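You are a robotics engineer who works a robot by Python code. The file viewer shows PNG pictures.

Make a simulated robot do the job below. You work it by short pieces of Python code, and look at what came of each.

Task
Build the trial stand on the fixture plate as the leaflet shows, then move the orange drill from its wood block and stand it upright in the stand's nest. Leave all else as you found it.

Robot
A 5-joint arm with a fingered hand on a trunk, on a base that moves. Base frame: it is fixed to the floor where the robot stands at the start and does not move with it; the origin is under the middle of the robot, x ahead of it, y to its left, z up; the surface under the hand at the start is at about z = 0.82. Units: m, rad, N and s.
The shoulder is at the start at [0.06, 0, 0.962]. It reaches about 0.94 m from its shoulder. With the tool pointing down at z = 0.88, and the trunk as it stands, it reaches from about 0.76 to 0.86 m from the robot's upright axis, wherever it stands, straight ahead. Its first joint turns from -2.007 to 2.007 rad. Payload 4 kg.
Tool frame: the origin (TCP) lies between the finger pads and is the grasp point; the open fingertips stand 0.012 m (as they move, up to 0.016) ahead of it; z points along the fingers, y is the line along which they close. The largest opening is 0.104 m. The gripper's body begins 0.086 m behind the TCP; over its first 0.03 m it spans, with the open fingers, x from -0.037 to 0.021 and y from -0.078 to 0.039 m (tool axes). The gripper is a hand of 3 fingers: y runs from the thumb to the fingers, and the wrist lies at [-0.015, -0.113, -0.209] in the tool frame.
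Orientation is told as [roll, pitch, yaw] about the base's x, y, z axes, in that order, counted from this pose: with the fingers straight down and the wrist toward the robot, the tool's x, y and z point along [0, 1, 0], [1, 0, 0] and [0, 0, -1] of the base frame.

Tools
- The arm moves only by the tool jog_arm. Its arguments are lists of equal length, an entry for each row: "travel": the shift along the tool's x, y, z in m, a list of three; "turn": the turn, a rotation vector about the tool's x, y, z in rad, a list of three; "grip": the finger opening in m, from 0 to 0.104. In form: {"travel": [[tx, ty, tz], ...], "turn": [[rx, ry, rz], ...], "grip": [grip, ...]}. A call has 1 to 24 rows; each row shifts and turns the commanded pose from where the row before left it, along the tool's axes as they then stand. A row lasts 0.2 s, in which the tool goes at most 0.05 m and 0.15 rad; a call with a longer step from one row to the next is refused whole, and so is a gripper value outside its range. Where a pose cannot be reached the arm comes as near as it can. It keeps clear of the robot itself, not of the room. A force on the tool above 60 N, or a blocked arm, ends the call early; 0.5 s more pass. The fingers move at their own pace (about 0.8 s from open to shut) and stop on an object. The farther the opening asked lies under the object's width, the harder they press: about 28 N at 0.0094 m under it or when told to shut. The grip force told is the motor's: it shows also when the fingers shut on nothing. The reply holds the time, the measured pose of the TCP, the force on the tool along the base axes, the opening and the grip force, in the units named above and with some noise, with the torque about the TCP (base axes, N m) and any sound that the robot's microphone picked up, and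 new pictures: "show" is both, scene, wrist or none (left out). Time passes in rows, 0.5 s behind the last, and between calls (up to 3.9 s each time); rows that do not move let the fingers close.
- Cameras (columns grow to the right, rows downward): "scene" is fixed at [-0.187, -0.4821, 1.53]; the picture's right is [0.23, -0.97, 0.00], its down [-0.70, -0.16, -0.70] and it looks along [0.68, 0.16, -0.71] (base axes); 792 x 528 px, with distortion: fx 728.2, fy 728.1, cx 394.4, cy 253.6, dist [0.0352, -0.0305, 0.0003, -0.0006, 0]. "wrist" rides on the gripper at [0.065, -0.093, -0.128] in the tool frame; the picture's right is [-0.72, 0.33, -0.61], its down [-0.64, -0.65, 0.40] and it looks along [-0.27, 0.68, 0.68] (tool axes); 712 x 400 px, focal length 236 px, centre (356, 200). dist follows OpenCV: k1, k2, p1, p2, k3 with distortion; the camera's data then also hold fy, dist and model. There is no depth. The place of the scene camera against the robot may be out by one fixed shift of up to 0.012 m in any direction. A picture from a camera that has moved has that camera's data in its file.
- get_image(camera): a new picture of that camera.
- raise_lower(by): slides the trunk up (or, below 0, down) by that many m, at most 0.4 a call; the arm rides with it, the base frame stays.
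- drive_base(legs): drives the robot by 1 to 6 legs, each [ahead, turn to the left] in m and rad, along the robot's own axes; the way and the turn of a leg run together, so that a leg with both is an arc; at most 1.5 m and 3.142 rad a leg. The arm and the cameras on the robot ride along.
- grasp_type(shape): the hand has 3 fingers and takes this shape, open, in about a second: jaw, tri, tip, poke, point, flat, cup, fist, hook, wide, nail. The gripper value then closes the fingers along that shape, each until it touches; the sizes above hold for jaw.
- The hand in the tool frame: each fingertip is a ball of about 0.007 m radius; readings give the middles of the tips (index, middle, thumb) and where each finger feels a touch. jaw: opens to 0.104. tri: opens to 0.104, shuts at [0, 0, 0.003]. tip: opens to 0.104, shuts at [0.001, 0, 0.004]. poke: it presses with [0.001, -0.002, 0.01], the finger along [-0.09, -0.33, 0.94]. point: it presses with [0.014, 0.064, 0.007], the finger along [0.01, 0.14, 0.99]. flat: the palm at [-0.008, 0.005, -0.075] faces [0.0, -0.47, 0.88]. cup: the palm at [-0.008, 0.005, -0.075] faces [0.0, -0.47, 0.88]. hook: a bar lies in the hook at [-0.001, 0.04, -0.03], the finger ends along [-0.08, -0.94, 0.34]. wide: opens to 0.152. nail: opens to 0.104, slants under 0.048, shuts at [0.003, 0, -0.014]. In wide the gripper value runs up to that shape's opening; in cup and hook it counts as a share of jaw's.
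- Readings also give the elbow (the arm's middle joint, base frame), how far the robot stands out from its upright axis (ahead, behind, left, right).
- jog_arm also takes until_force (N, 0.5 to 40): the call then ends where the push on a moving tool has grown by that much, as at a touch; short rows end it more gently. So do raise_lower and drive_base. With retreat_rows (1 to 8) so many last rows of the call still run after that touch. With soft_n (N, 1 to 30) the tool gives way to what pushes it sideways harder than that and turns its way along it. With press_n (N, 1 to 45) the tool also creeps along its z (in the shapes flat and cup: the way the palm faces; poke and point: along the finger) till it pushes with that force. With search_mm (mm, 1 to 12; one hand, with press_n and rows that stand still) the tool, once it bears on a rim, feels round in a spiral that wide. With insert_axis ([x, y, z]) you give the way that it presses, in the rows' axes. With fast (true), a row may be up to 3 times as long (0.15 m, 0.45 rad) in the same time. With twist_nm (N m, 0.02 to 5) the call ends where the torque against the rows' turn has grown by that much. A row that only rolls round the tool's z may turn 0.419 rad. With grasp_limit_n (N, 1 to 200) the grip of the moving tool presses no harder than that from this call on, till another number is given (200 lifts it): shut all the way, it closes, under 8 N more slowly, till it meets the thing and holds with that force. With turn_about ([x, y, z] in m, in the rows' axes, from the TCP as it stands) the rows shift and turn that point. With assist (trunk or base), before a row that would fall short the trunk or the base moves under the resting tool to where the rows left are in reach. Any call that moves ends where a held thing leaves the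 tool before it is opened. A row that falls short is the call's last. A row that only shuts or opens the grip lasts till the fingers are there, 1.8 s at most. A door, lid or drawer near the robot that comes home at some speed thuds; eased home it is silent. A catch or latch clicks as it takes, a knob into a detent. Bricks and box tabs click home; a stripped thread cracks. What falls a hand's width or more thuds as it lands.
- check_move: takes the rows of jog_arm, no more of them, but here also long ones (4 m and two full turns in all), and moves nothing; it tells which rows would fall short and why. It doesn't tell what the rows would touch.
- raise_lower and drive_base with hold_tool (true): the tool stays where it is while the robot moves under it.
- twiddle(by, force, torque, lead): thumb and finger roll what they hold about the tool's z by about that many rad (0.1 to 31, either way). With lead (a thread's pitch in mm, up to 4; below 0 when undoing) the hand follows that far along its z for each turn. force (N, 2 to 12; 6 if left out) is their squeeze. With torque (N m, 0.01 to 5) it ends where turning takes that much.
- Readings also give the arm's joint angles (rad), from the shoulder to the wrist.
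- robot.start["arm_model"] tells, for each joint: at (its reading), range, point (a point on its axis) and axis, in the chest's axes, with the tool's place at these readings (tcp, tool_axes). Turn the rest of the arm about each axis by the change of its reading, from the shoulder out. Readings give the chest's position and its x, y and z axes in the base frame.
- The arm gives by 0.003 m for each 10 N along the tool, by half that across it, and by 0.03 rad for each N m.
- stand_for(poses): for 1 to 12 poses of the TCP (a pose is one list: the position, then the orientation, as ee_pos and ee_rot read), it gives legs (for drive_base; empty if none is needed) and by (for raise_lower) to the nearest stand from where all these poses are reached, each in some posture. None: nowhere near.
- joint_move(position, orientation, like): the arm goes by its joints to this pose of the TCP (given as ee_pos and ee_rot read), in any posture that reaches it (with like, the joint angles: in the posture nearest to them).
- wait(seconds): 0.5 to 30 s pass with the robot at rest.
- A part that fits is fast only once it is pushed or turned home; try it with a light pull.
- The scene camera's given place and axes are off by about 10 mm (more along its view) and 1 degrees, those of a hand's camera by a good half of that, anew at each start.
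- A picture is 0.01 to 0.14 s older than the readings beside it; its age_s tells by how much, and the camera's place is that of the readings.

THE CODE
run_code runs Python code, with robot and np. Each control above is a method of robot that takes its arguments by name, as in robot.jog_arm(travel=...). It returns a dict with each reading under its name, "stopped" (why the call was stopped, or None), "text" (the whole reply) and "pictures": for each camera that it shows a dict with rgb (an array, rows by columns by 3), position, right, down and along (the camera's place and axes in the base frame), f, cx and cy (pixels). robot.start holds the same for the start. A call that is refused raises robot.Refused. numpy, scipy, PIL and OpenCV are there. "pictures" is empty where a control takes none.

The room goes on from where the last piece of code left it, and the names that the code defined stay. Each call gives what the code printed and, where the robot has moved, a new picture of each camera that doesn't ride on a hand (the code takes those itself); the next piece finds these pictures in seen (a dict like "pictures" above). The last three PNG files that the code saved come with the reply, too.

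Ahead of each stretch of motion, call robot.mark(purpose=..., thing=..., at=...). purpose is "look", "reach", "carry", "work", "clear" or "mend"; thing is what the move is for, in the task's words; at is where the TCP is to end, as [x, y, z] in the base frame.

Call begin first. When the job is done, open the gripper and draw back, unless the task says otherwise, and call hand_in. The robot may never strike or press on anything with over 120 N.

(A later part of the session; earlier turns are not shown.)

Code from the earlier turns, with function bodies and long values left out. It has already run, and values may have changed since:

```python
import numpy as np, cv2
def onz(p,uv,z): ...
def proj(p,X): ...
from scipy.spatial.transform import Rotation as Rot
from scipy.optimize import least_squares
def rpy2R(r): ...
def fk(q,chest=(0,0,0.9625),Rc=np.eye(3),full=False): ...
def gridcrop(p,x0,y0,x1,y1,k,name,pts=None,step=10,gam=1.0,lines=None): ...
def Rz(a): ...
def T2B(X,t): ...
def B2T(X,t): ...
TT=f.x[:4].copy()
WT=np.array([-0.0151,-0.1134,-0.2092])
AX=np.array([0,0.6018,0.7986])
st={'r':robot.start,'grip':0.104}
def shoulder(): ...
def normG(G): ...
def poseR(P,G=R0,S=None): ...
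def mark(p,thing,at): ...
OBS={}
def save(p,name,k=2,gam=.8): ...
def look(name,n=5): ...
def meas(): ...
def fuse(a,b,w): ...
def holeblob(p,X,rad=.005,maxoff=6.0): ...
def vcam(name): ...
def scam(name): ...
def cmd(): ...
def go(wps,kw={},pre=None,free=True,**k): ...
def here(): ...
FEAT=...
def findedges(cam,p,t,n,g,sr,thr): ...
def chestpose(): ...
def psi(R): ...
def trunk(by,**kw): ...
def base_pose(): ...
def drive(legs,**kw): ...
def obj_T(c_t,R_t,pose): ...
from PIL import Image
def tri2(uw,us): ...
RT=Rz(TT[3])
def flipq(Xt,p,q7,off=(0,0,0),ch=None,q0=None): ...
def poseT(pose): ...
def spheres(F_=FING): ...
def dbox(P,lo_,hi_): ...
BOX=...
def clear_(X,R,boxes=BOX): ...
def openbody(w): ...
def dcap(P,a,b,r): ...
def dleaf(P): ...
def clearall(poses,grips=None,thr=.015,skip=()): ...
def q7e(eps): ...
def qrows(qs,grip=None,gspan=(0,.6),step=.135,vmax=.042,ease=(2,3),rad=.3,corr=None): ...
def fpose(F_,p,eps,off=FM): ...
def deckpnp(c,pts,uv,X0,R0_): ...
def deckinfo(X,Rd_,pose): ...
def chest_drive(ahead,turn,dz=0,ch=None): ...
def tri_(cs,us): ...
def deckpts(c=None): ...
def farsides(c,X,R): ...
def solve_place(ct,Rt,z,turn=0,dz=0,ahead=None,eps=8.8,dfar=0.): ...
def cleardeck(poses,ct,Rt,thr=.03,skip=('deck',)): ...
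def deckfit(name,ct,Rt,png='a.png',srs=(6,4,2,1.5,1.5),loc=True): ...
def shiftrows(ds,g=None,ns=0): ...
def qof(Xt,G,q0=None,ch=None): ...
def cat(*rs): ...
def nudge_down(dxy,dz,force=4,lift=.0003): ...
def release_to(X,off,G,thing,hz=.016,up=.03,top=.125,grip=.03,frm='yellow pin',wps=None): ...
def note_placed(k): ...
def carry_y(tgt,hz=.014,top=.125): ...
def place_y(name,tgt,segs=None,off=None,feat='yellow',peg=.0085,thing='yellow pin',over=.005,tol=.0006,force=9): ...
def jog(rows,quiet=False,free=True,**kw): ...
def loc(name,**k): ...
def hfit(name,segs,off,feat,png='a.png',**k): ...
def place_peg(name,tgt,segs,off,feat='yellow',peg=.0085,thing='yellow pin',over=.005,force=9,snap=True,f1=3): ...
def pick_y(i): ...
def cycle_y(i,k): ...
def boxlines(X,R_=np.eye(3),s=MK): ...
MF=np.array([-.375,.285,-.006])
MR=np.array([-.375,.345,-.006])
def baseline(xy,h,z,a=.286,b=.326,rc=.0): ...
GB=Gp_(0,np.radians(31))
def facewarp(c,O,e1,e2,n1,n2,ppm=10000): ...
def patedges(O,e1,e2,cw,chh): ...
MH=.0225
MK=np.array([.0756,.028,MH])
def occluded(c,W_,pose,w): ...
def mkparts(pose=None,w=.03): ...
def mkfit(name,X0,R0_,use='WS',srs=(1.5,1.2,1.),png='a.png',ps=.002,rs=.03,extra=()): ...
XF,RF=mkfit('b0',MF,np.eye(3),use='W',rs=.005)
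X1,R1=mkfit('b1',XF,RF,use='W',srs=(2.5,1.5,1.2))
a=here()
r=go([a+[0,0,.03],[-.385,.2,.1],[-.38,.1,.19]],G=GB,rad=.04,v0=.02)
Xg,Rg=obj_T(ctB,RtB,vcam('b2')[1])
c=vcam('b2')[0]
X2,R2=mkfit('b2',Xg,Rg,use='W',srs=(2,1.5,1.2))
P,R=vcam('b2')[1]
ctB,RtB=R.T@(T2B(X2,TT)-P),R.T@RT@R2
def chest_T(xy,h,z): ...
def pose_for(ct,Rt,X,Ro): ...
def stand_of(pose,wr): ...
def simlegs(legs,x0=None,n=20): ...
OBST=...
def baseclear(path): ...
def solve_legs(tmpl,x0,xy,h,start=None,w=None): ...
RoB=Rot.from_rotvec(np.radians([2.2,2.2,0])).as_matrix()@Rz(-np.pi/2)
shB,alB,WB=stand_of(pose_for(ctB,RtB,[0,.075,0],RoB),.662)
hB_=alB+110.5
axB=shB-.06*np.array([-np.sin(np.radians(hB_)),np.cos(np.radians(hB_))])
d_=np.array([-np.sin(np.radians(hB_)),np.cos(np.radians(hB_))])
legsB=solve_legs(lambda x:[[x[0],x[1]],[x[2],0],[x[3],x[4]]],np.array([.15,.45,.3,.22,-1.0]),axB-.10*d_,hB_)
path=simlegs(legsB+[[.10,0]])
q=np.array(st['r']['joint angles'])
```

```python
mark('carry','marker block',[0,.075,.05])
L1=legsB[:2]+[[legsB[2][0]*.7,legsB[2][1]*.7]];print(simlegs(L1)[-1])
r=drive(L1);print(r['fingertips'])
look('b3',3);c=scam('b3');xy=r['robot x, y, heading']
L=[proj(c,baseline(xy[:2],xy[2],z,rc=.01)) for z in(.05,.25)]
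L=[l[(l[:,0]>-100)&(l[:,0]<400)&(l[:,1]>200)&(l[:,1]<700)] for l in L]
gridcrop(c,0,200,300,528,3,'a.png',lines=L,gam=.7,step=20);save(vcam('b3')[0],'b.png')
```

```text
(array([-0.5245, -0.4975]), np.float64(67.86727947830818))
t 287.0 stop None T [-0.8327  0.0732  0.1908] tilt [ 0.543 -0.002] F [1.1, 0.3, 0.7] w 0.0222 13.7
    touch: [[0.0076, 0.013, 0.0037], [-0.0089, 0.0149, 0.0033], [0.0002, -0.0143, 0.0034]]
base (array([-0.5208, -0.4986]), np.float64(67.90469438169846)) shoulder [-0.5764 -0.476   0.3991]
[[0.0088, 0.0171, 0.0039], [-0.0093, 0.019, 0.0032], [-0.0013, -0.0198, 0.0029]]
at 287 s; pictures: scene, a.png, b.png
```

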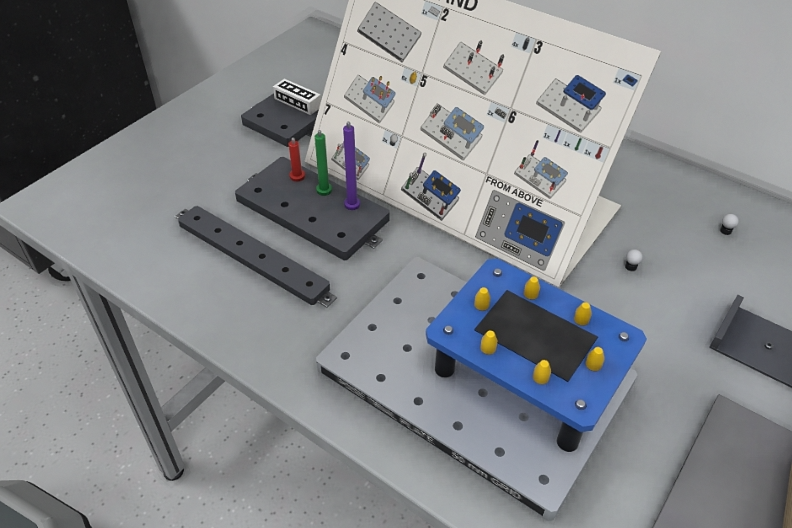

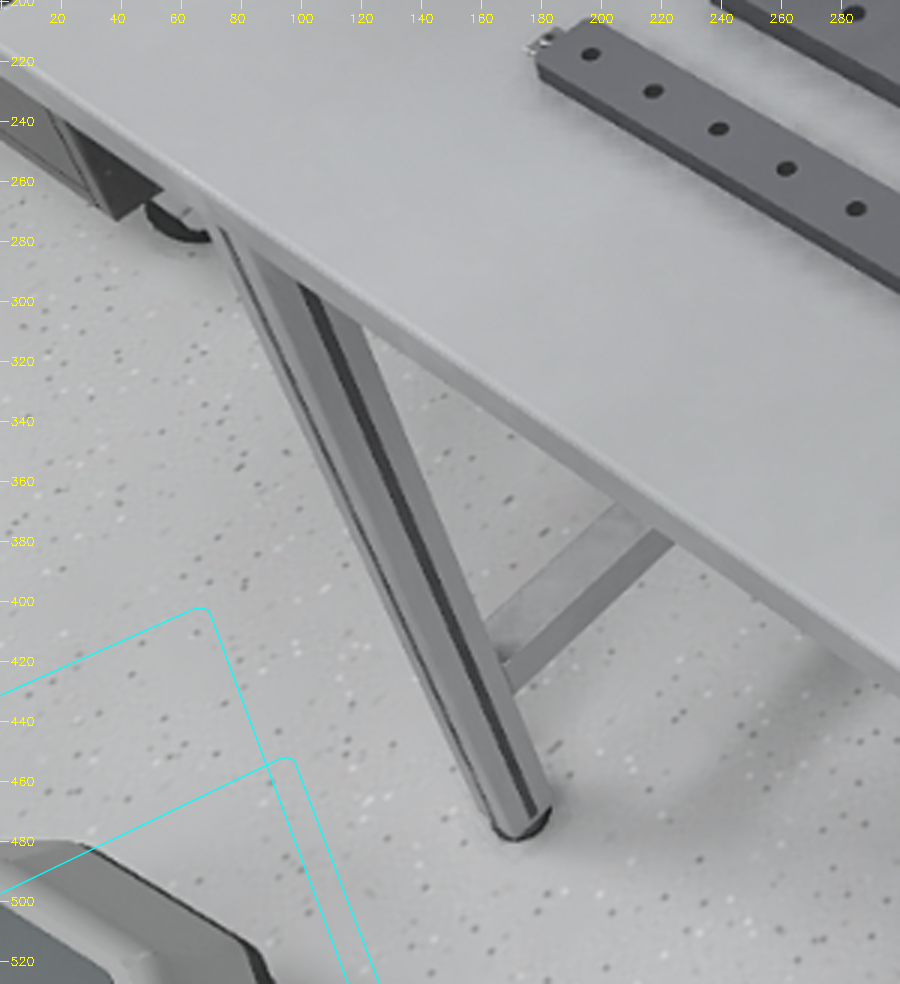

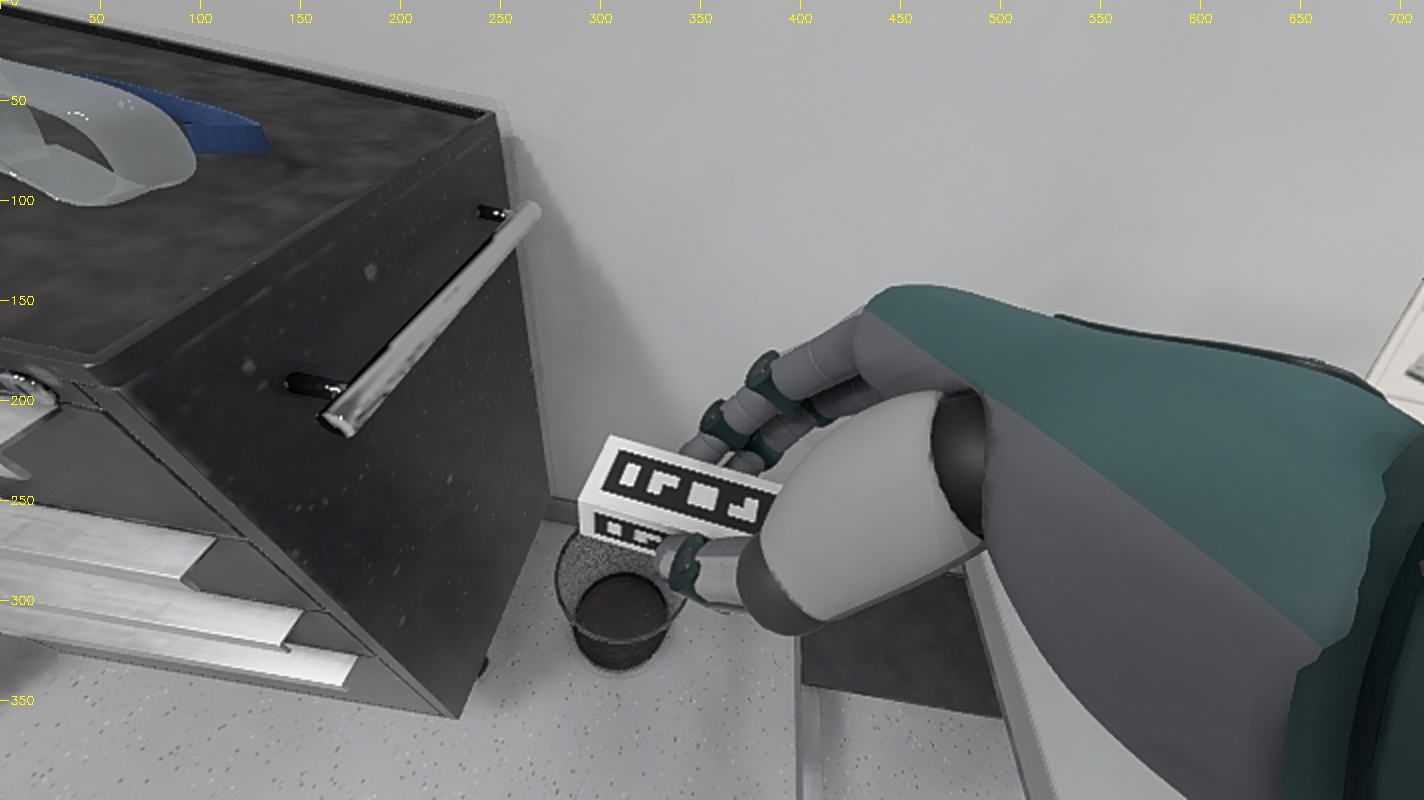

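```python
c=vcam('b3')[0];print('cab',tri_([c,vcam('b2')[0]],[(229,358),(140,292)]),'bin',onz(c,np.array([[310,335],[286,305],[334,305]]),-.843).round(3),onz(c,np.array([[315,321],[278,290]]),-.56).round(3))
L2=solve_legs(lambda x:[[x[0],x[1]],[x[2],0]],np.array([.06,-.31,.1]),axB,hB_);print(L2,baseclear(simlegs(L2)))
r=drive(L2)
def solve_G(ct,Rt,X,Ro,ch=None,w=(1,1,2.5)):
    """nearest reachable tool pose for an object pose; weights on tilt u, tilt v, yaw"""
    S=shoulder() if ch is None else ch[0]+.06*ch[1][:,0];P0_,R0_=pose_for(ct,Rt,X,Ro);G0=normG(R0_)
    def mk(x):
        G=normG(Rot.from_rotvec([x[0],x[1],0]).as_matrix()@G0);P=P0_.copy()
        for _ in range(4): R=poseR(P,G,S);P=T2B(X,TT)-R@ct
        return P,R,G
    err=lambda x:Rot.from_matrix(RT.T@mk(x)[1]@Rt@Ro.T).as_rotvec()
    f=least_squares(lambda x:err(x)*np.array(w),[0,0]);P,R,G=mk(f.x);return B2T(P,TT),G,np.degrees(err(f.x))
RoB0=Rz(-np.pi/2)
hv,GBp,e=solve_G(ctB,RtB,[0,.075,.03+.13],RoB0,w=(1,1,5));print(hv,e,qof(hv,GBp,[1.9,1.3,0,.6,0,.5,.8]),qof(hv-[0,0,.16],GBp,[1.9,1.3,0,.6,0,.5,.8],chest_drive(0,0,-.13)))
qh=qof(hv,GBp,[1.9,1.3,0,.6,0,.5,.8]);rows,poses=qrows([qh],step=.12,vmax=.045,ease=(3,4));print(len(poses),clearall(poses,rows['grip'],.05));print(np.array([B2T(p[0],TT) for p in poses[::3]]).round(2))
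```

```text
cab (array([-1.1364,  0.1289, -0.7076]), np.float64(0.019409613147047367)) bin [[-0.883  0.276 -0.843]
 [-1.023  0.381 -0.843]
 [-0.801  0.42  -0.843]] [[-0.867  0.251 -0.56 ]
 [-1.024  0.332 -0.56 ]]
[[0.06760520325657227, -0.31023495487961844], [0.09341020197815647, 0.0]] {'leg': 0.028, 'cab': 0.432, 'bin': 0.299, 'leg2': 0.925}
t 289.4 stop None T [-0.7762  0.2357  0.1896] tilt [ 0.542 -0.001] F [0.2, -0.2, -0.7] w 0.0225 13.8
    touch: [[0.0083, 0.0132, 0.0042], [-0.0088, 0.0155, 0.0042], [0.0002, -0.015, 0.0026]]
base (array([-0.6527, -0.4039]), np.float64(50.351569386532624)) shoulder [-0.6989 -0.3656  0.3982]
[0.001  0.0729 0.1764] [2.4129 1.4459 0.1152] [1.9337 1.2176 0.     0.8444 0.     0.2617 0.8393] [1.9336 1.2771 0.     0.8159 0.     0.2307 0.8393]
22 {'m-purple': (37.5, 14), 'i-purple': (46.8, 15), 't-purple': (37.8, 15)}
[[-0.76  0.24  0.19]
 [-0.66  0.29  0.19]
 [-0.52  0.31  0.18]
 [-0.39  0.3   0.18]
 [-0.26  0.27  0.18]
 [-0.14  0.2   0.18]
 [-0.04  0.12  0.18]
 [ 0.    0.07  0.18]]
at 289 s; pictures: scene
```

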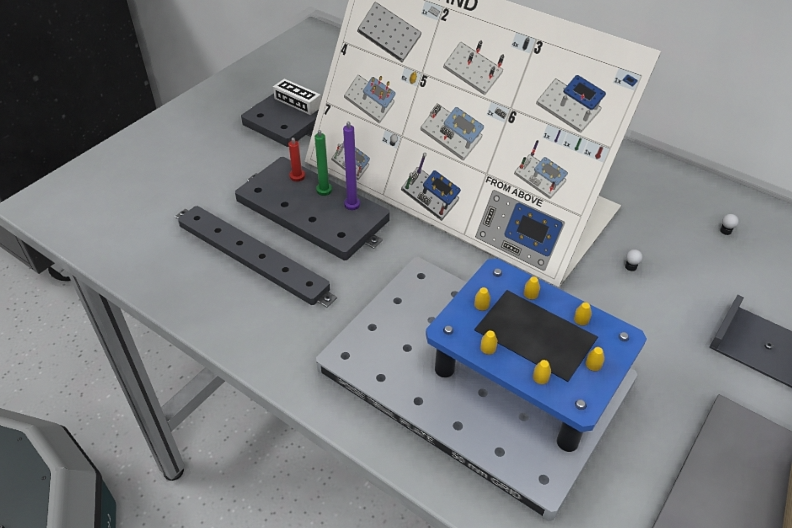

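```python
r=go([[-.3,.11,.18],hv],G=GBp,rad=.1,vmax=.045,v1=.008);print(r['joint angles'],r['fingertips'])
assert not r['stopped']
r=trunk(-.128)
loc('b4',png='b.png')
Xg,Rg=obj_T(ctB,RtB,vcam('b4')[1]);X2,R2=mkfit('b4',Xg,Rg,srs=(2,1.5,1.2));P,R=vcam('b4')[1];ctB,RtB=R.T@(T2B(X2,TT)-P),R.T@RT@R2
PEG=np.array([[-.025,0,-.014],[.025,0,-.014]]);print('peg tips',X2+PEG@R2.T,'err deg',np.degrees(Rot.from_matrix(R2@RoB0.T).as_rotvec()))
```

```text
t 294.3 stop None T [0.0011 0.0747 0.1778] tilt [0.576 0.02 ] F [0.1, -0.1, -0.4] w 0.0225 14.4
    touch: [[0.0077, 0.013, 0.0042], [-0.0092, 0.0154, 0.0043], [0.0001, -0.0143, 0.003]]
    meas-plan [0.1 2.1 1.6] [-0.003 -0.001  0.   ]
[1.932, 1.216, 0.0, 0.843, 0.0, 0.26, 0.84] [[0.0088, 0.0171, 0.0039], [-0.0093, 0.019, 0.0032], [-0.0013, -0.0198, 0.0029]]
t 296.4 stop None T [0.0004 0.0746 0.0498] tilt [0.576 0.019] F [-0.2, 1.3, -1.6] w 0.022 14.7
    touch: [[0.009, 0.0125, 0.0042], [-0.0082, 0.0144, 0.0033], [-0.0003, -0.0135, 0.0032]]
locate b4 dT mm [ 0.5 -0.4  0.1] rot [ 0.0006 -0.0005 -0.0009] edges 197 / 214 holes 2 0.05 TCP [0.0009 0.0743 0.0499]
rigid [0.0009 0.0773 0.0332] rot [ 0.029  0.05  -1.582] inl 221 / 247 sd [0.0002 0.0001 0.0001 0.0045 0.0071 0.0027]
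peg tips [[0.001  0.103  0.0205]
 [0.0004 0.0531 0.018 ]] err deg [ 2.8771  0.7629 -0.6615]
at 296 s; pictures: scene, b.png, a.png
```

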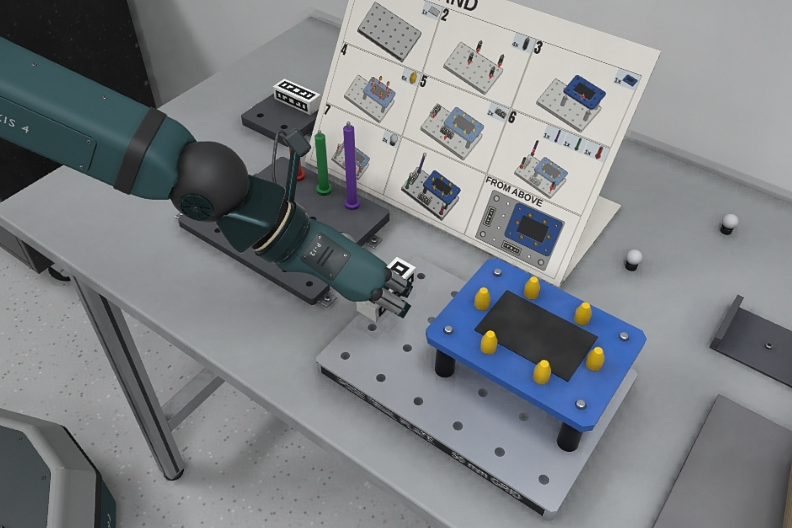

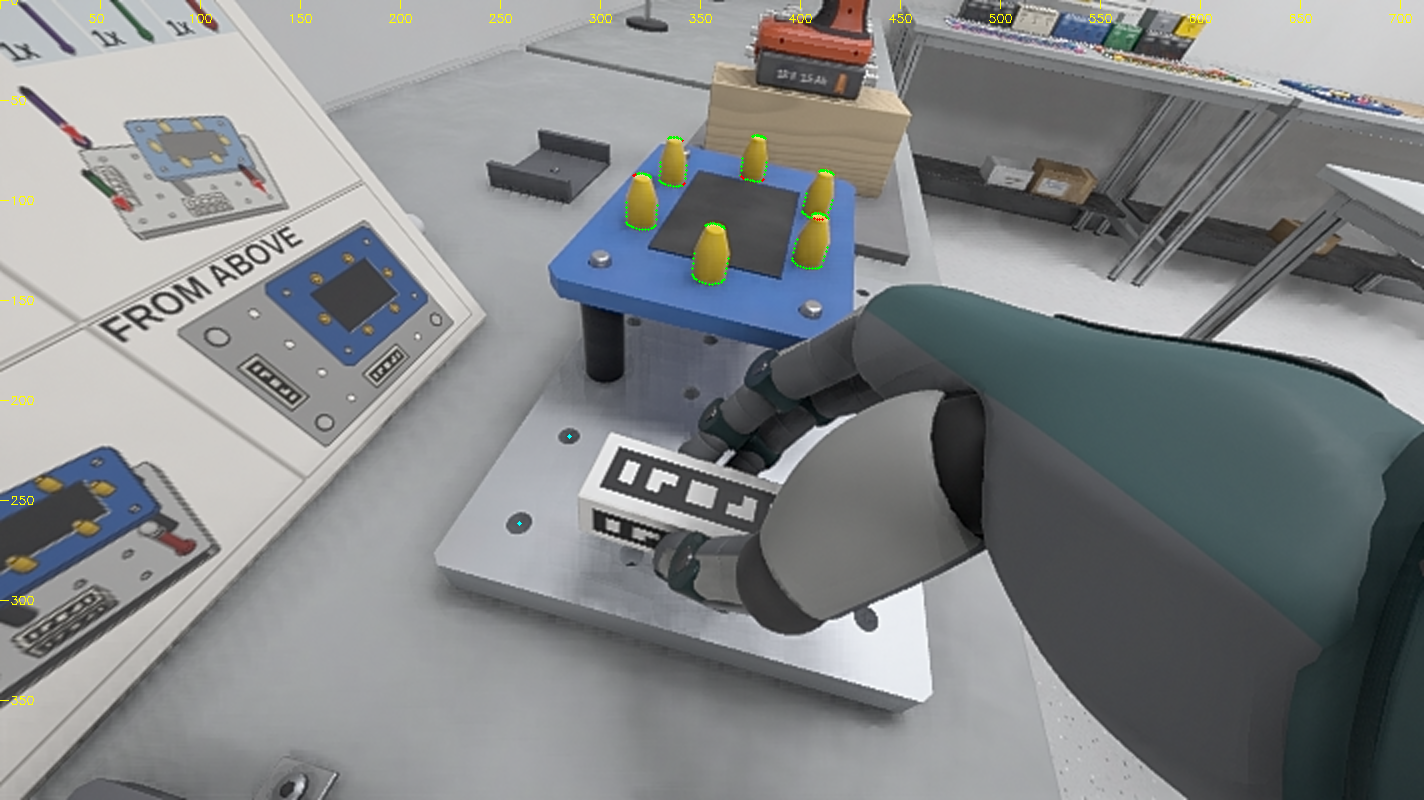

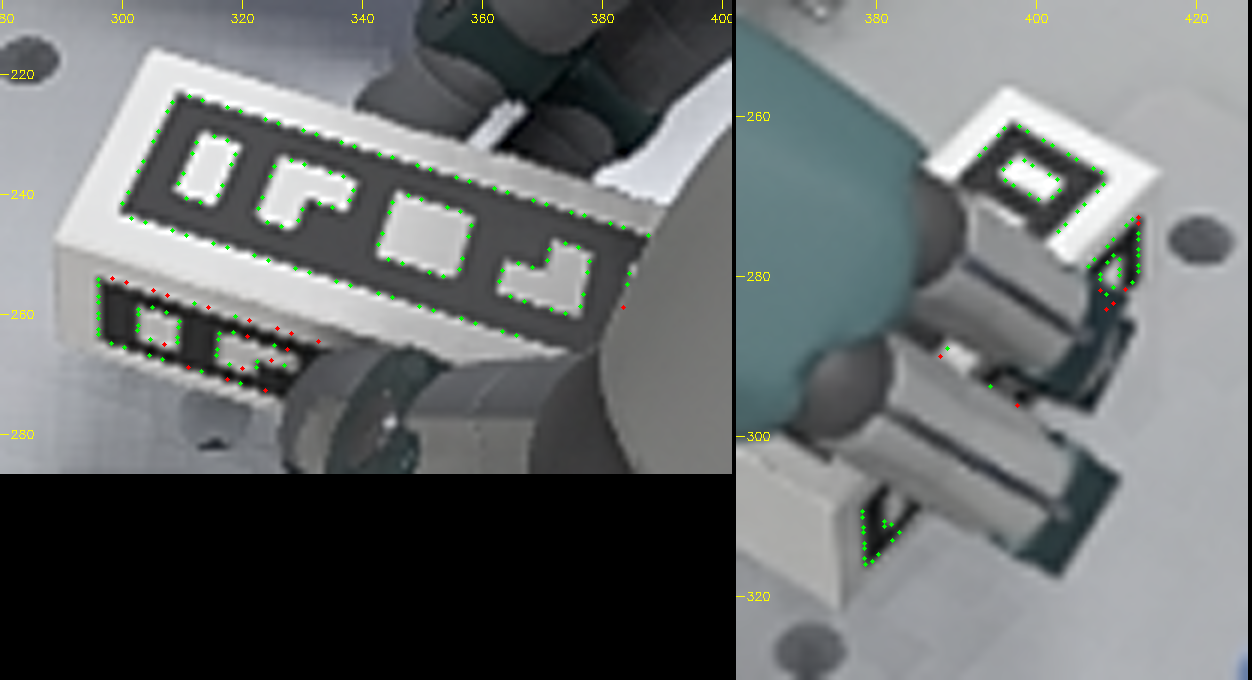

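```python
def mkfaces(cw,ct_,hw,zc,cs): return [(patedges([0,0,MH],[1,0,0],[0,1,0],cw,ct_),[0,0,1]),(patedges([0,-hw,zc],[1,0,0],[0,0,1],cw,cs),[0,-1,0]),(patedges([0,hw,zc],[-1,0,0],[0,0,1],cw,cs),[0,1,0])]
par=np.array([.00465,.0044,.014,.0111,.00363]);views=[(vcam('b0')[0],vcam('b0')[1],0),(vcam('b0')[0],vcam('b0')[1],1),(vcam('b1')[0],vcam('b1')[1],2),(scam('y0pull'),None,3),(scam('y0pull'),None,4)]
Xs=np.array([XF,XF+[0,.06,0],X1,MF,MR]);x=np.r_[par,np.zeros(9)]
def pos(x,k): return [MF+x[5:8],MR+x[5:8],MF+x[8:11],MF+x[11:14],MR+x[11:14]][k]
x[5:8]=XF-MF;x[8:11]=X1-MF
for it in range(3):
    data=[];Fs=mkfaces(*x[:5])
    for c,pose,k in views:
        g=FEAT['dark'](c['rgb'])
        for fi in(0,1):
            p,t,n=Fs[fi][0];W_=pos(x,k)+p;ok,e,nn=findedges(c,W_,t,n,g,1.3,6);ok&=~occluded(c,W_,pose,.04 if k<2 else .023);data.append((c,k,fi,ok,e,nn))
    def res(x):
        Fs=mkfaces(*x[:5]);return np.concatenate([((proj(c,(pos(x,k)+Fs[fi][0][0])[ok])-e[ok])*nn[ok]).sum(1)/.3 for c,k,fi,ok,e,nn in data]+[x[5:]/.0007])
    f=least_squares(res,x,loss='cauchy',x_scale=.001);x=f.x
print((x*1000).round(2),np.sqrt(np.mean(f.fun**2)));FACES=mkfaces(*x[:5])
X2,R2=mkfit('b4',X2,R2,srs=(1.5,1.2));P,R=vcam('b4')[1];ctB,RtB=R.T@(T2B(X2,TT)-P),R.T@RT@R2
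print('peg tips',X2+PEG@R2.T,'err deg',np.degrees(Rot.from_matrix(R2@RoB0.T).as_rotvec()))
gridcrop(vcam('b4')[0],340,0,470,70,9,'b.png')
```

```text
[ 4.63  4.36 14.05 10.31  3.65  0.31 -0.03  0.07  0.59 -1.32  0.83 -0.11  0.14  0.6 ] 0.463175216821553
rigid [0.001  0.0773 0.0335] rot [ 0.0358  0.0418 -1.5865] inl 240 / 245 sd [0.0001 0.0001 0.0001 0.0039 0.0053 0.0023]
peg tips [[0.0013 0.103  0.0207]
 [0.0005 0.0531 0.0183]] err deg [ 2.8219  0.2176 -0.917 ]
at 296 s; pictures: a.png, b.png
```

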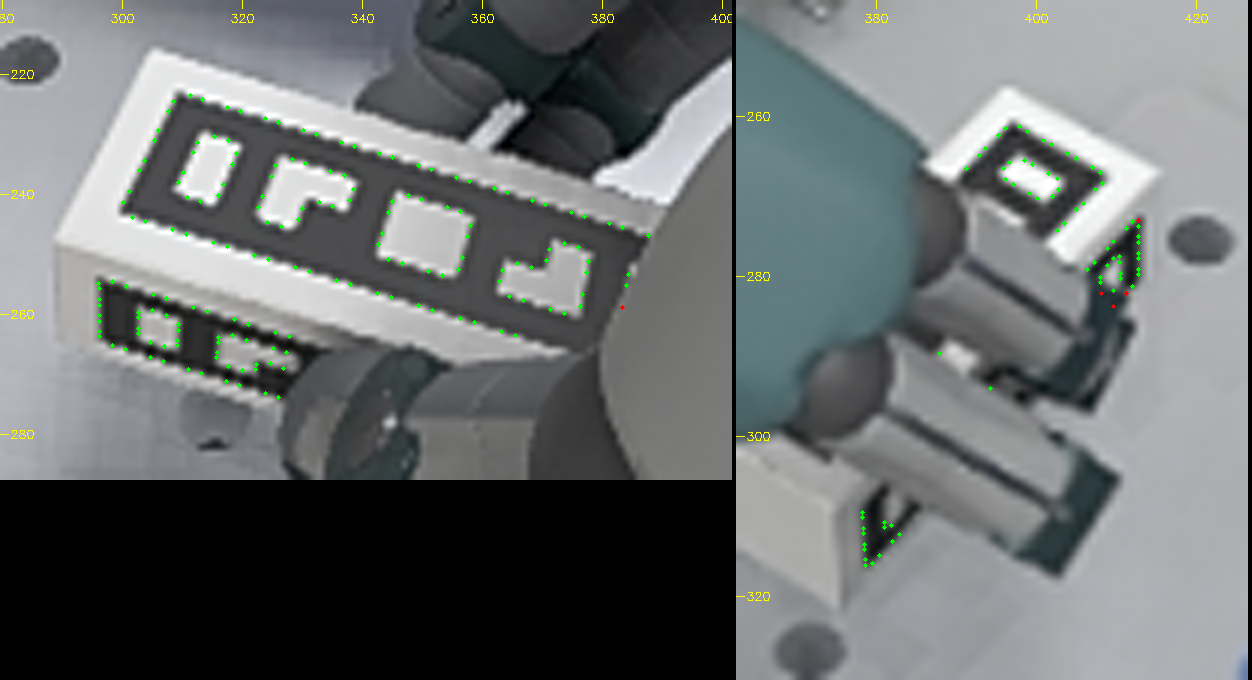

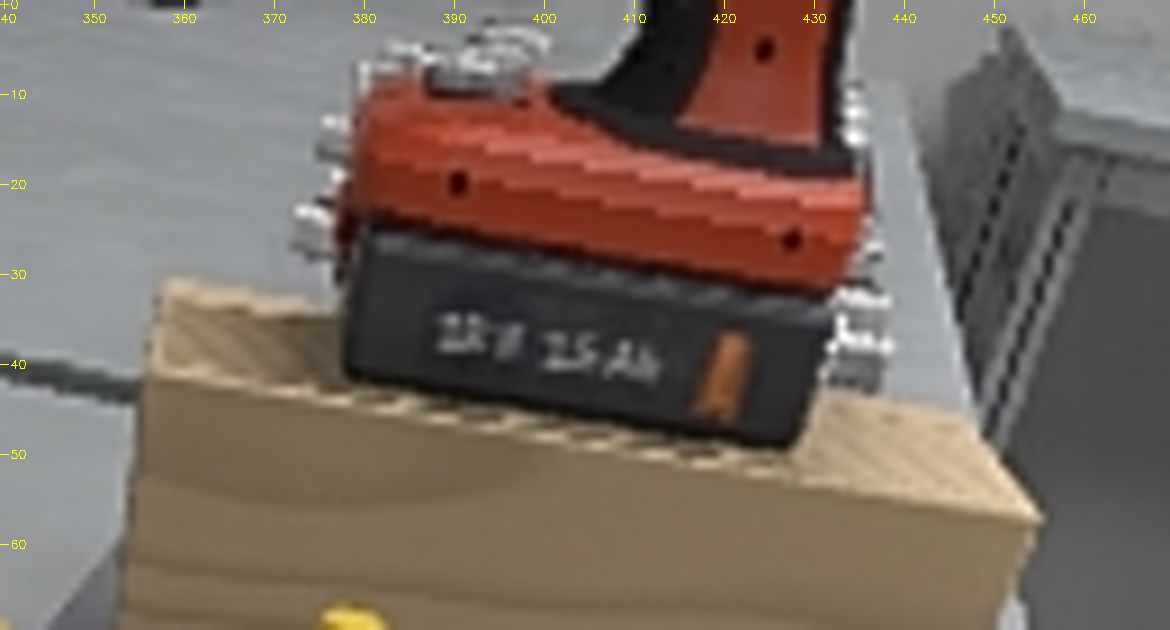

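```python
def gopose(Xt,G,mid=None,**k):
    return go(([] if mid is None else [mid])+[Xt],G=G,**k)
def mk_err(name,ct,Rt,tgt,Ro,**k):
    loc(name,**k);Xg,Rg=obj_T(ct,Rt,vcam(name)[1]);X,R_=mkfit(name,Xg,Rg,srs=(2,1.5,1.2));P,R=vcam(name)[1]
    tips=X+(PEG*[1,1,.7])@R_.T;want=np.array(tgt)+PEG@Ro.T;e=tips-want
    print('peg err mm',(e[:,:2]*1000).round(1).tolist(),'base z',((X+(PEG*[1,1,0])@R_.T)[:,2]*1000).round(1),'deg',np.degrees(Rot.from_matrix(R_@Ro.T).as_rotvec()).round(1))
    return R.T@(T2B(X,TT)-P),R.T@RT@R_,e[:,:2].mean(0),X[2]
TB=np.array([0,.075,0.])
hv,GBp,e=solve_G(ctB,RtB,TB+[0,-.0004,.0205],RoB0,w=(1.3,1,3));print(hv,e)
mark('work','marker block',hv-[0,0,.0205])
r=go([hv],G=GBp,vmax=.005,v0=.004,v1=.003)
ctB,RtB,e,h=mk_err('b5',ctB,RtB,TB,RoB0)
```

```text
[0.0002 0.0721 0.037 ] [0.9806 0.9595 0.2089]
t 297.5 stop None T [0.0003 0.072  0.0365] tilt [0.544 0.032] F [-0.8, 0.2, -0.7] w 0.022 13.8
    touch: [[0.0087, 0.0127, 0.0034], [-0.0088, 0.0145, 0.0034], [-0.0007, -0.0142, 0.0026]]
    meas-plan [ 0.2 -0.1 -0.9] [ 0.002 -0.003 -0.003]
locate b5 dT mm [ 0.2 -0.5  0.1] rot [ 0.0015 -0.0016 -0.002 ] edges 197 / 212 holes 3 0.06 TCP [0.0005 0.0715 0.0366]
rigid [0.0002 0.074  0.0202] rot [-0.0026  0.0309 -1.5726] inl 234 / 238 sd [0.0001 0.0001 0.0001 0.0042 0.0053 0.0024]
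peg err mm [[0.0, -0.8], [-0.1, -0.8]] base z [20.6 19.7] deg [ 1.   1.2 -0.1]
at 297 s; pictures: scene, a.png
```

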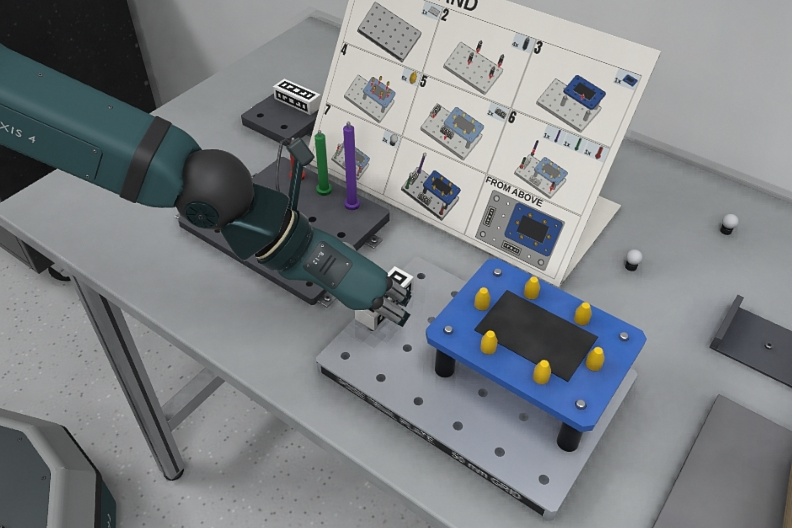

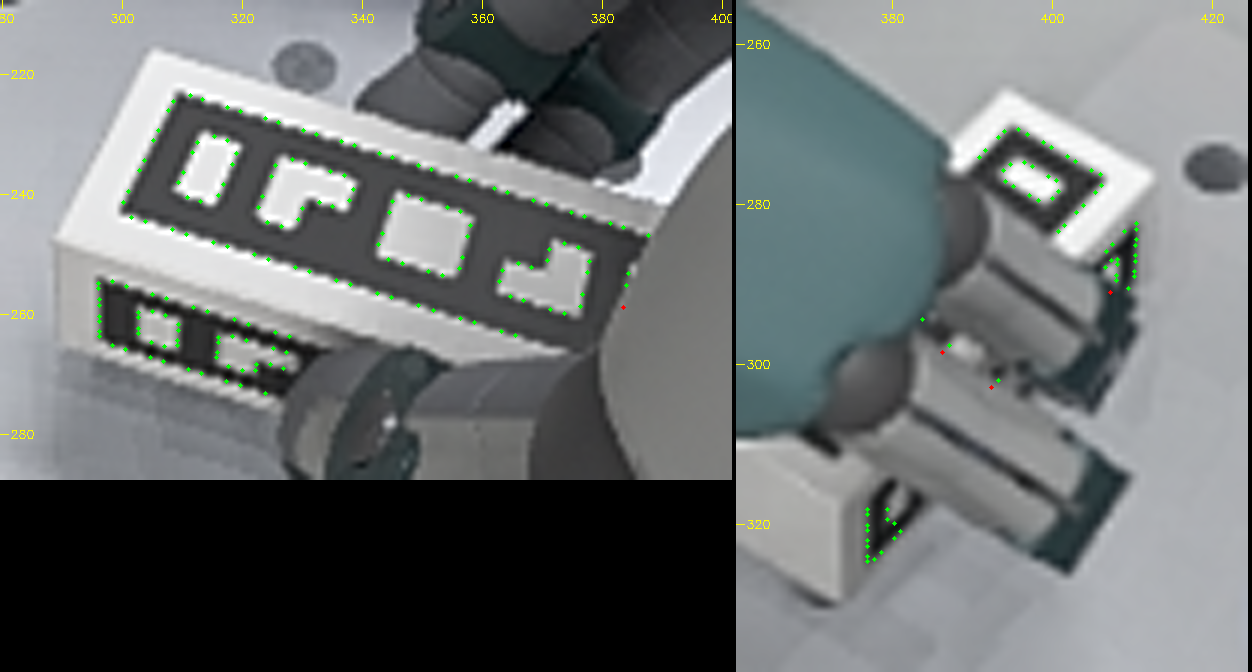

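```python
d=-e*.9
r=jog(shiftrows([[d[0],d[1],z] for z in(-.002,-.005,-.008,-.011,-.014,-h+.003)]),free=False,until_force=4)
ctB,RtB,e,h=mk_err('b6',ctB,RtB,TB,RoB0,apply=False)
if h<.007:
    r=jog(shiftrows([[0,0,z] for z in np.linspace(0,-h-.007,5)[1:]]),free=False,until_force=11)
    ctB,RtB,e,h=mk_err('b7',ctB,RtB,TB,RoB0,apply=False)
```

```text
t 299.2 stop None T [0.0003 0.0733 0.0174] tilt [0.545 0.034] F [-0.5, -0.7, -0.6] w 0.022 13.6
    touch: [[0.0091, 0.013, 0.0044], [-0.0092, 0.0148, 0.0042], [0.0004, -0.0136, 0.0037]]
    meas-plan [-0.2  1.1 -2. ] [ 0.002 -0.003 -0.001]
locate b6 dT mm [ 0.1 -0.5  1.2] rot [-0.0005 -0.0008 -0.0013] edges 190 / 206 holes 3 0.07 TCP [0.0004 0.0728 0.0186]
rigid [-0.0001  0.0753  0.0023] rot [-0.0055  0.0305 -1.5734] inl 230 / 236 sd [0.0001 0.0001 0.0001 0.004  0.0052 0.0023]
peg err mm [[-0.2, 0.5], [-0.4, 0.5]] base z [2.7 1.9] deg [ 0.9  1.3 -0.2]
t 300.2 stop None T [0.001  0.0732 0.0164] tilt [0.549 0.026] F [-0.8, 0.9, 9.5] w 0.0222 14.0
    touch: [[0.0086, 0.0131, 0.0045], [-0.0088, 0.0149, 0.0037], [0.0006, -0.0145, 0.0026]]
    meas-plan [0.5 1.  6.4] [-0.007 -0.002 -0.002]
locate b7 dT mm [-0.7 -0.6  0.2] rot [ 0.001  -0.0011 -0.0009] edges 189 / 206 holes 3 0.05 TCP [0.0003 0.0726 0.0167]
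rigid [-0.      0.0751  0.0014] rot [ 0.0057  0.0054 -1.5761] inl 236 / 239 sd [0.0001 0.0001 0.0001 0.0043 0.005  0.0025]
peg err mm [[0.1, 0.2], [-0.1, 0.2]] base z [1.6 1.2] deg [ 0.4 -0.  -0.3]
at 300 s; pictures: scene, a.png
```

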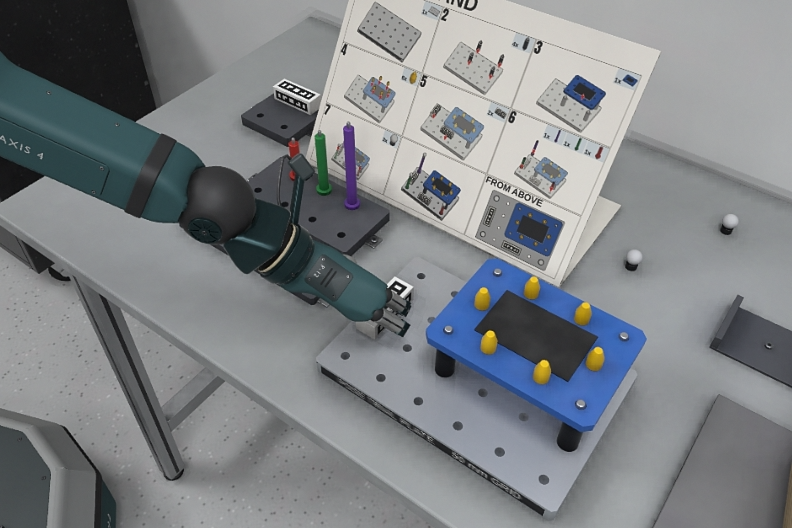

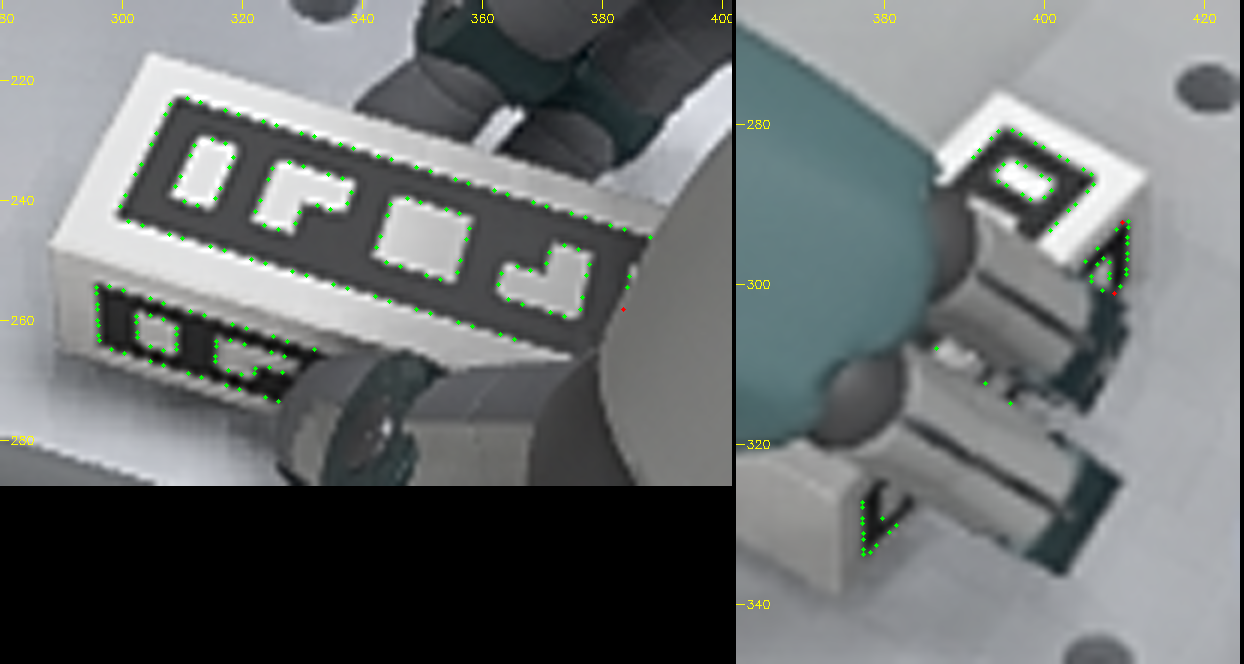

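```python
c1=scam('b3');c2=vcam('b0')[0];c3=vcam('b2')[0]
hs=[holeblob(c1,np.array([u,.285,-.007]),.0052,4) for u in(-.40,-.35)];print(hs)
for z in(-.006,-.007,-.008,-.009): print(z,[onz(c1,h_[0],z).round(4) for h_ in hs if h_],onz(c3,np.array([388,236.5]),z).round(4))
ims=[gridcrop(c1,232,85,322,150,9,None,gam=.6),gridcrop(vcam('b7')[0],275,235,340,300,9,None,gam=.8,lines=[proj(vcam('b7')[0],l) for l in boxlines(np.array([0,.0751,0]),RoB0,[.076,.028,.024])])]
c=scam('b7');ims.append(gridcrop(c,350,300,400,365,9,None,lines=[proj(c,l) for l in boxlines(np.array([0,.0751,0]),RoB0,[.076,.028,.024])]))
Image.fromarray(np.hstack(ims)).save('a.png')
```

```text
[(array([259.841 , 114.9357]), np.float64(0.00519753611339177)), (array([283.6886, 126.4826]), np.float64(0.005297002234992856))]
-0.006 [array([-0.399 ,  0.2844, -0.006 ]), array([-0.349 ,  0.2842, -0.006 ])] [-0.3485  0.2834 -0.006 ]
-0.007 [array([-0.4001,  0.2853, -0.007 ]), array([-0.35  ,  0.2852, -0.007 ])] [-0.3484  0.2842 -0.007 ]
-0.008 [array([-0.4012,  0.2863, -0.008 ]), array([-0.351 ,  0.2861, -0.008 ])] [-0.3484  0.285  -0.008 ]
-0.009 [array([-0.4023,  0.2872, -0.009 ]), array([-0.352 ,  0.2871, -0.009 ])] [-0.3483  0.2858 -0.009 ]
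at 300 s; pictures: a.png
```

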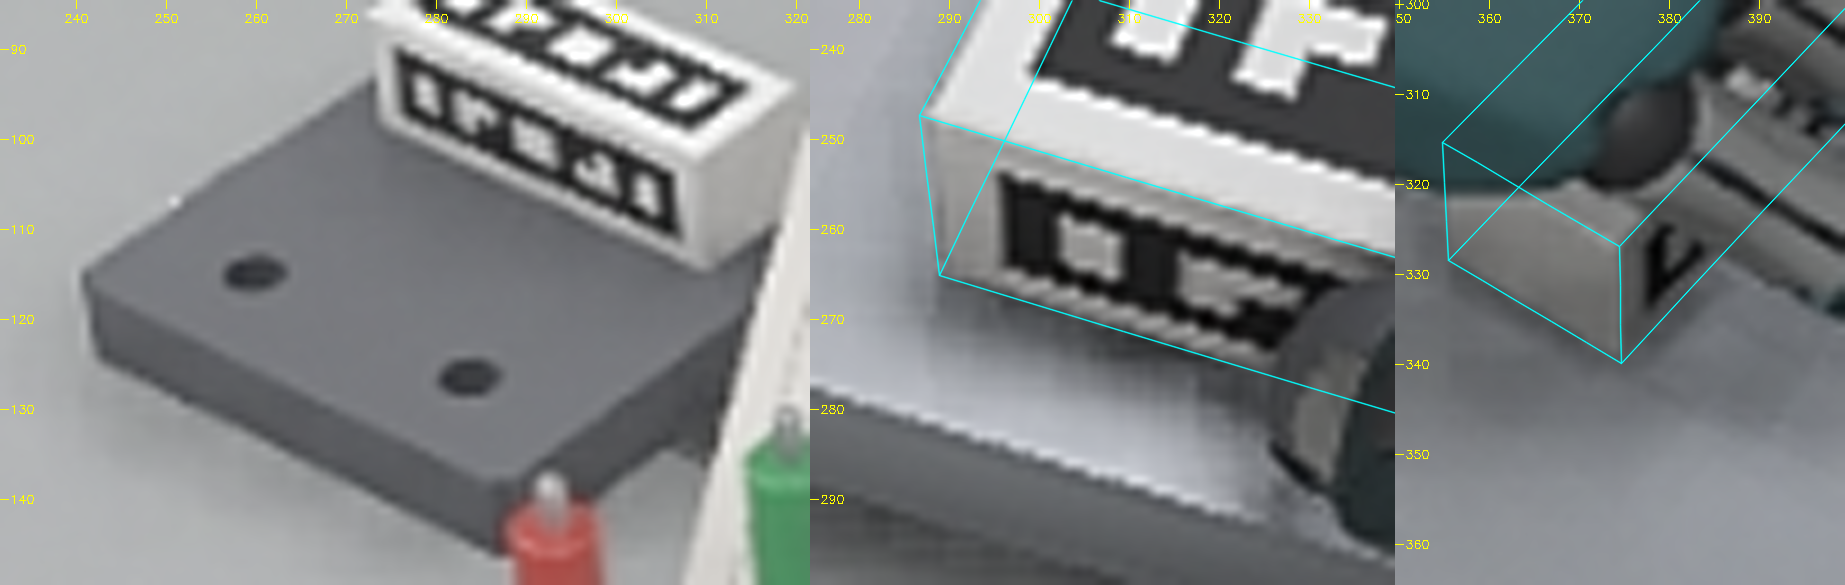

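```python
cw,pw=vcam('m1');cs=scam('m1');ps_=pw
Image.fromarray(np.hstack([gridcrop(cw,280,150,430,385,4,None,gam=.7),gridcrop(cs,685,180,785,297,8,None,gam=.7)[:936].repeat(1,0)[:940] if False else np.pad(gridcrop(cs,685,180,785,297,8,None,gam=.7),((0,4),(0,0),(0,0)))])).save('a.png');print(OBS['m1']['r']['fingertips'])
for ph in(35,40,43,46):
    R=RT@Rz(-np.pi/2)@RT.T@RT@Rz(np.pi/2)@rpy2R([np.radians(ph),0,0])
    for X in([-.375,.345,.008],[.125,0,.015]):
        pose=(T2B(X,TT),R);print(ph,round(psi(R)),[np.round(v,3) for v in stand_of(pose,.64 if X[0]<0 else .42)])
```

```text
[[0.0068, 0.0562, 0.0038], [-0.0092, 0.0593, 0.0036], [-0.0008, -0.0602, 0.0009]]
35 -90 [array([-0.998, -0.175]), np.float64(-52.724), array([-0.488,  0.213,  0.171])]
35 -90 [array([-0.323, -0.387]), np.float64(-52.724), array([ 0.012, -0.132,  0.178])]
40 -90 [array([-0.975, -0.216]), np.float64(-49.536), array([-0.488,  0.199,  0.159])]
40 -90 [array([-0.308, -0.419]), np.float64(-49.536), array([ 0.012, -0.146,  0.166])]
43 -90 [array([-0.963, -0.238]), np.float64(-47.854), array([-0.488,  0.191,  0.151])]
43 -90 [array([-0.3  , -0.436]), np.float64(-47.854), array([ 0.012, -0.154,  0.158])]
46 -90 [array([-0.951, -0.258]), np.float64(-46.331), array([-0.488,  0.184,  0.142])]
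46 -90 [array([-0.292, -0.451]), np.float64(-46.331), array([ 0.012, -0.161,  0.149])]
at 300 s; pictures: a.png
```

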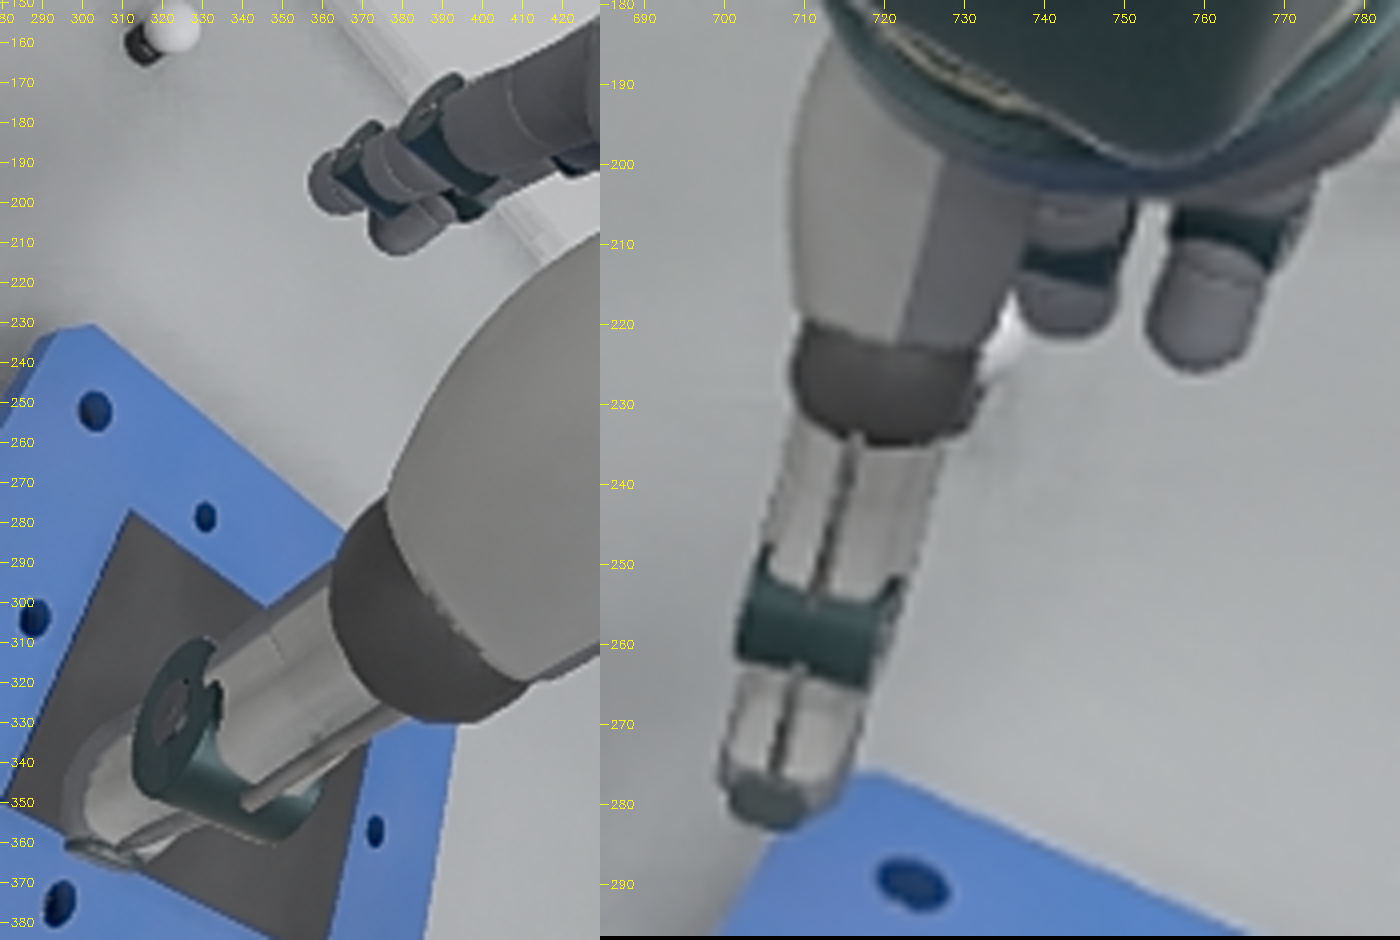

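```python
for n_,uw,us in [('tIP',(337,337.5),(712,254)),('tMCP',(392,298),(720,221)),('iDIP',(373.5,194),(744,209)),('mDIP',(386,201),(763,206))]: print(n_,tri2(np.array(uw),np.array(us)))
OBST['bin']=np.array([[-.905+.128*np.cos(t),.38+.128*np.sin(t)] for t in np.linspace(0,6.28,24)])
for ph,wr in((38,.60),(38,.64),(40,.62)):
    R=RT@rpy2R([np.radians(ph),0,0]);sh,al,W_=stand_of((T2B([-.375,.345,.008],TT),R),wr)
    for hA in(52,56,60):
        ax=sh-.06*np.array([-np.sin(np.radians(hA)),np.cos(np.radians(hA))])
        def res(x):
            e,hh=simlegs([[x[0],x[1]]],None,8)[-1];s_=e+.06*np.array([-np.sin(np.radians(hh)),np.cos(np.radians(hh))]);d=W_[:2]-s_
            return [np.degrees(np.arctan2(-d[0],d[1]))-al,hh-hA]
        x=least_squares(res,[.3,.1]).x;p_=simlegs([x]);e,hh=p_[-1];s_=e+.06*np.array([-np.sin(np.radians(hh)),np.cos(np.radians(hh))])
        print(ph,hA,x.round(3),e.round(3),'wr',np.linalg.norm(W_[:2]-s_).round(3),'j1',round(hA-al),baseclear(p_))
```

```text
tIP (array([ 0.0013, -0.0568, -0.0228]), np.float64(1.9))
tMCP (array([ 0.0042, -0.0436, -0.0556]), np.float64(2.1))
iDIP (array([ 0.0071,  0.0513, -0.0089]), np.float64(0.6))
mDIP (array([-0.0084,  0.0628, -0.0084]), np.float64(4.4))
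38 52 [0.316 0.028] [-0.898 -0.206] wr 0.591 j1 103 {'leg': 0.03, 'cab': 0.111, 'bin': 0.027, 'leg2': 1.028}
38 56 [0.32  0.098] [-0.908 -0.213] wr 0.606 j1 107 {'leg': 0.028, 'cab': 0.098, 'bin': 0.045, 'leg2': 1.028}
38 60 [0.324 0.168] [-0.918 -0.219] wr 0.622 j1 111 {'leg': 0.023, 'cab': 0.081, 'bin': 0.071, 'leg2': 1.028}
38 52 [0.316 0.028] [-0.898 -0.206] wr 0.591 j1 103 {'leg': 0.03, 'cab': 0.111, 'bin': 0.027, 'leg2': 1.028}
38 56 [0.32  0.098] [-0.908 -0.213] wr 0.606 j1 107 {'leg': 0.028, 'cab': 0.098, 'bin': 0.045, 'leg2': 1.028}
38 60 [0.324 0.168] [-0.918 -0.219] wr 0.622 j1 111 {'leg': 0.023, 'cab': 0.081, 'bin': 0.071, 'leg2': 1.028}
40 52 [0.299 0.028] [-0.885 -0.217] wr 0.584 j1 102 {'leg': 0.03, 'cab': 0.128, 'bin': 0.036, 'leg2': 1.028}
40 56 [0.302 0.098] [-0.894 -0.223] wr 0.599 j1 106 {'leg': 0.028, 'cab': 0.115, 'bin': 0.053, 'leg2': 1.028}
40 60 [0.307 0.168] [-0.904 -0.23 ] wr 0.614 j1 110 {'leg': 0.025, 'cab': 0.098, 'bin': 0.075, 'leg2': 1.028}
at 300 s; pictures: none, as the robot has not moved
```

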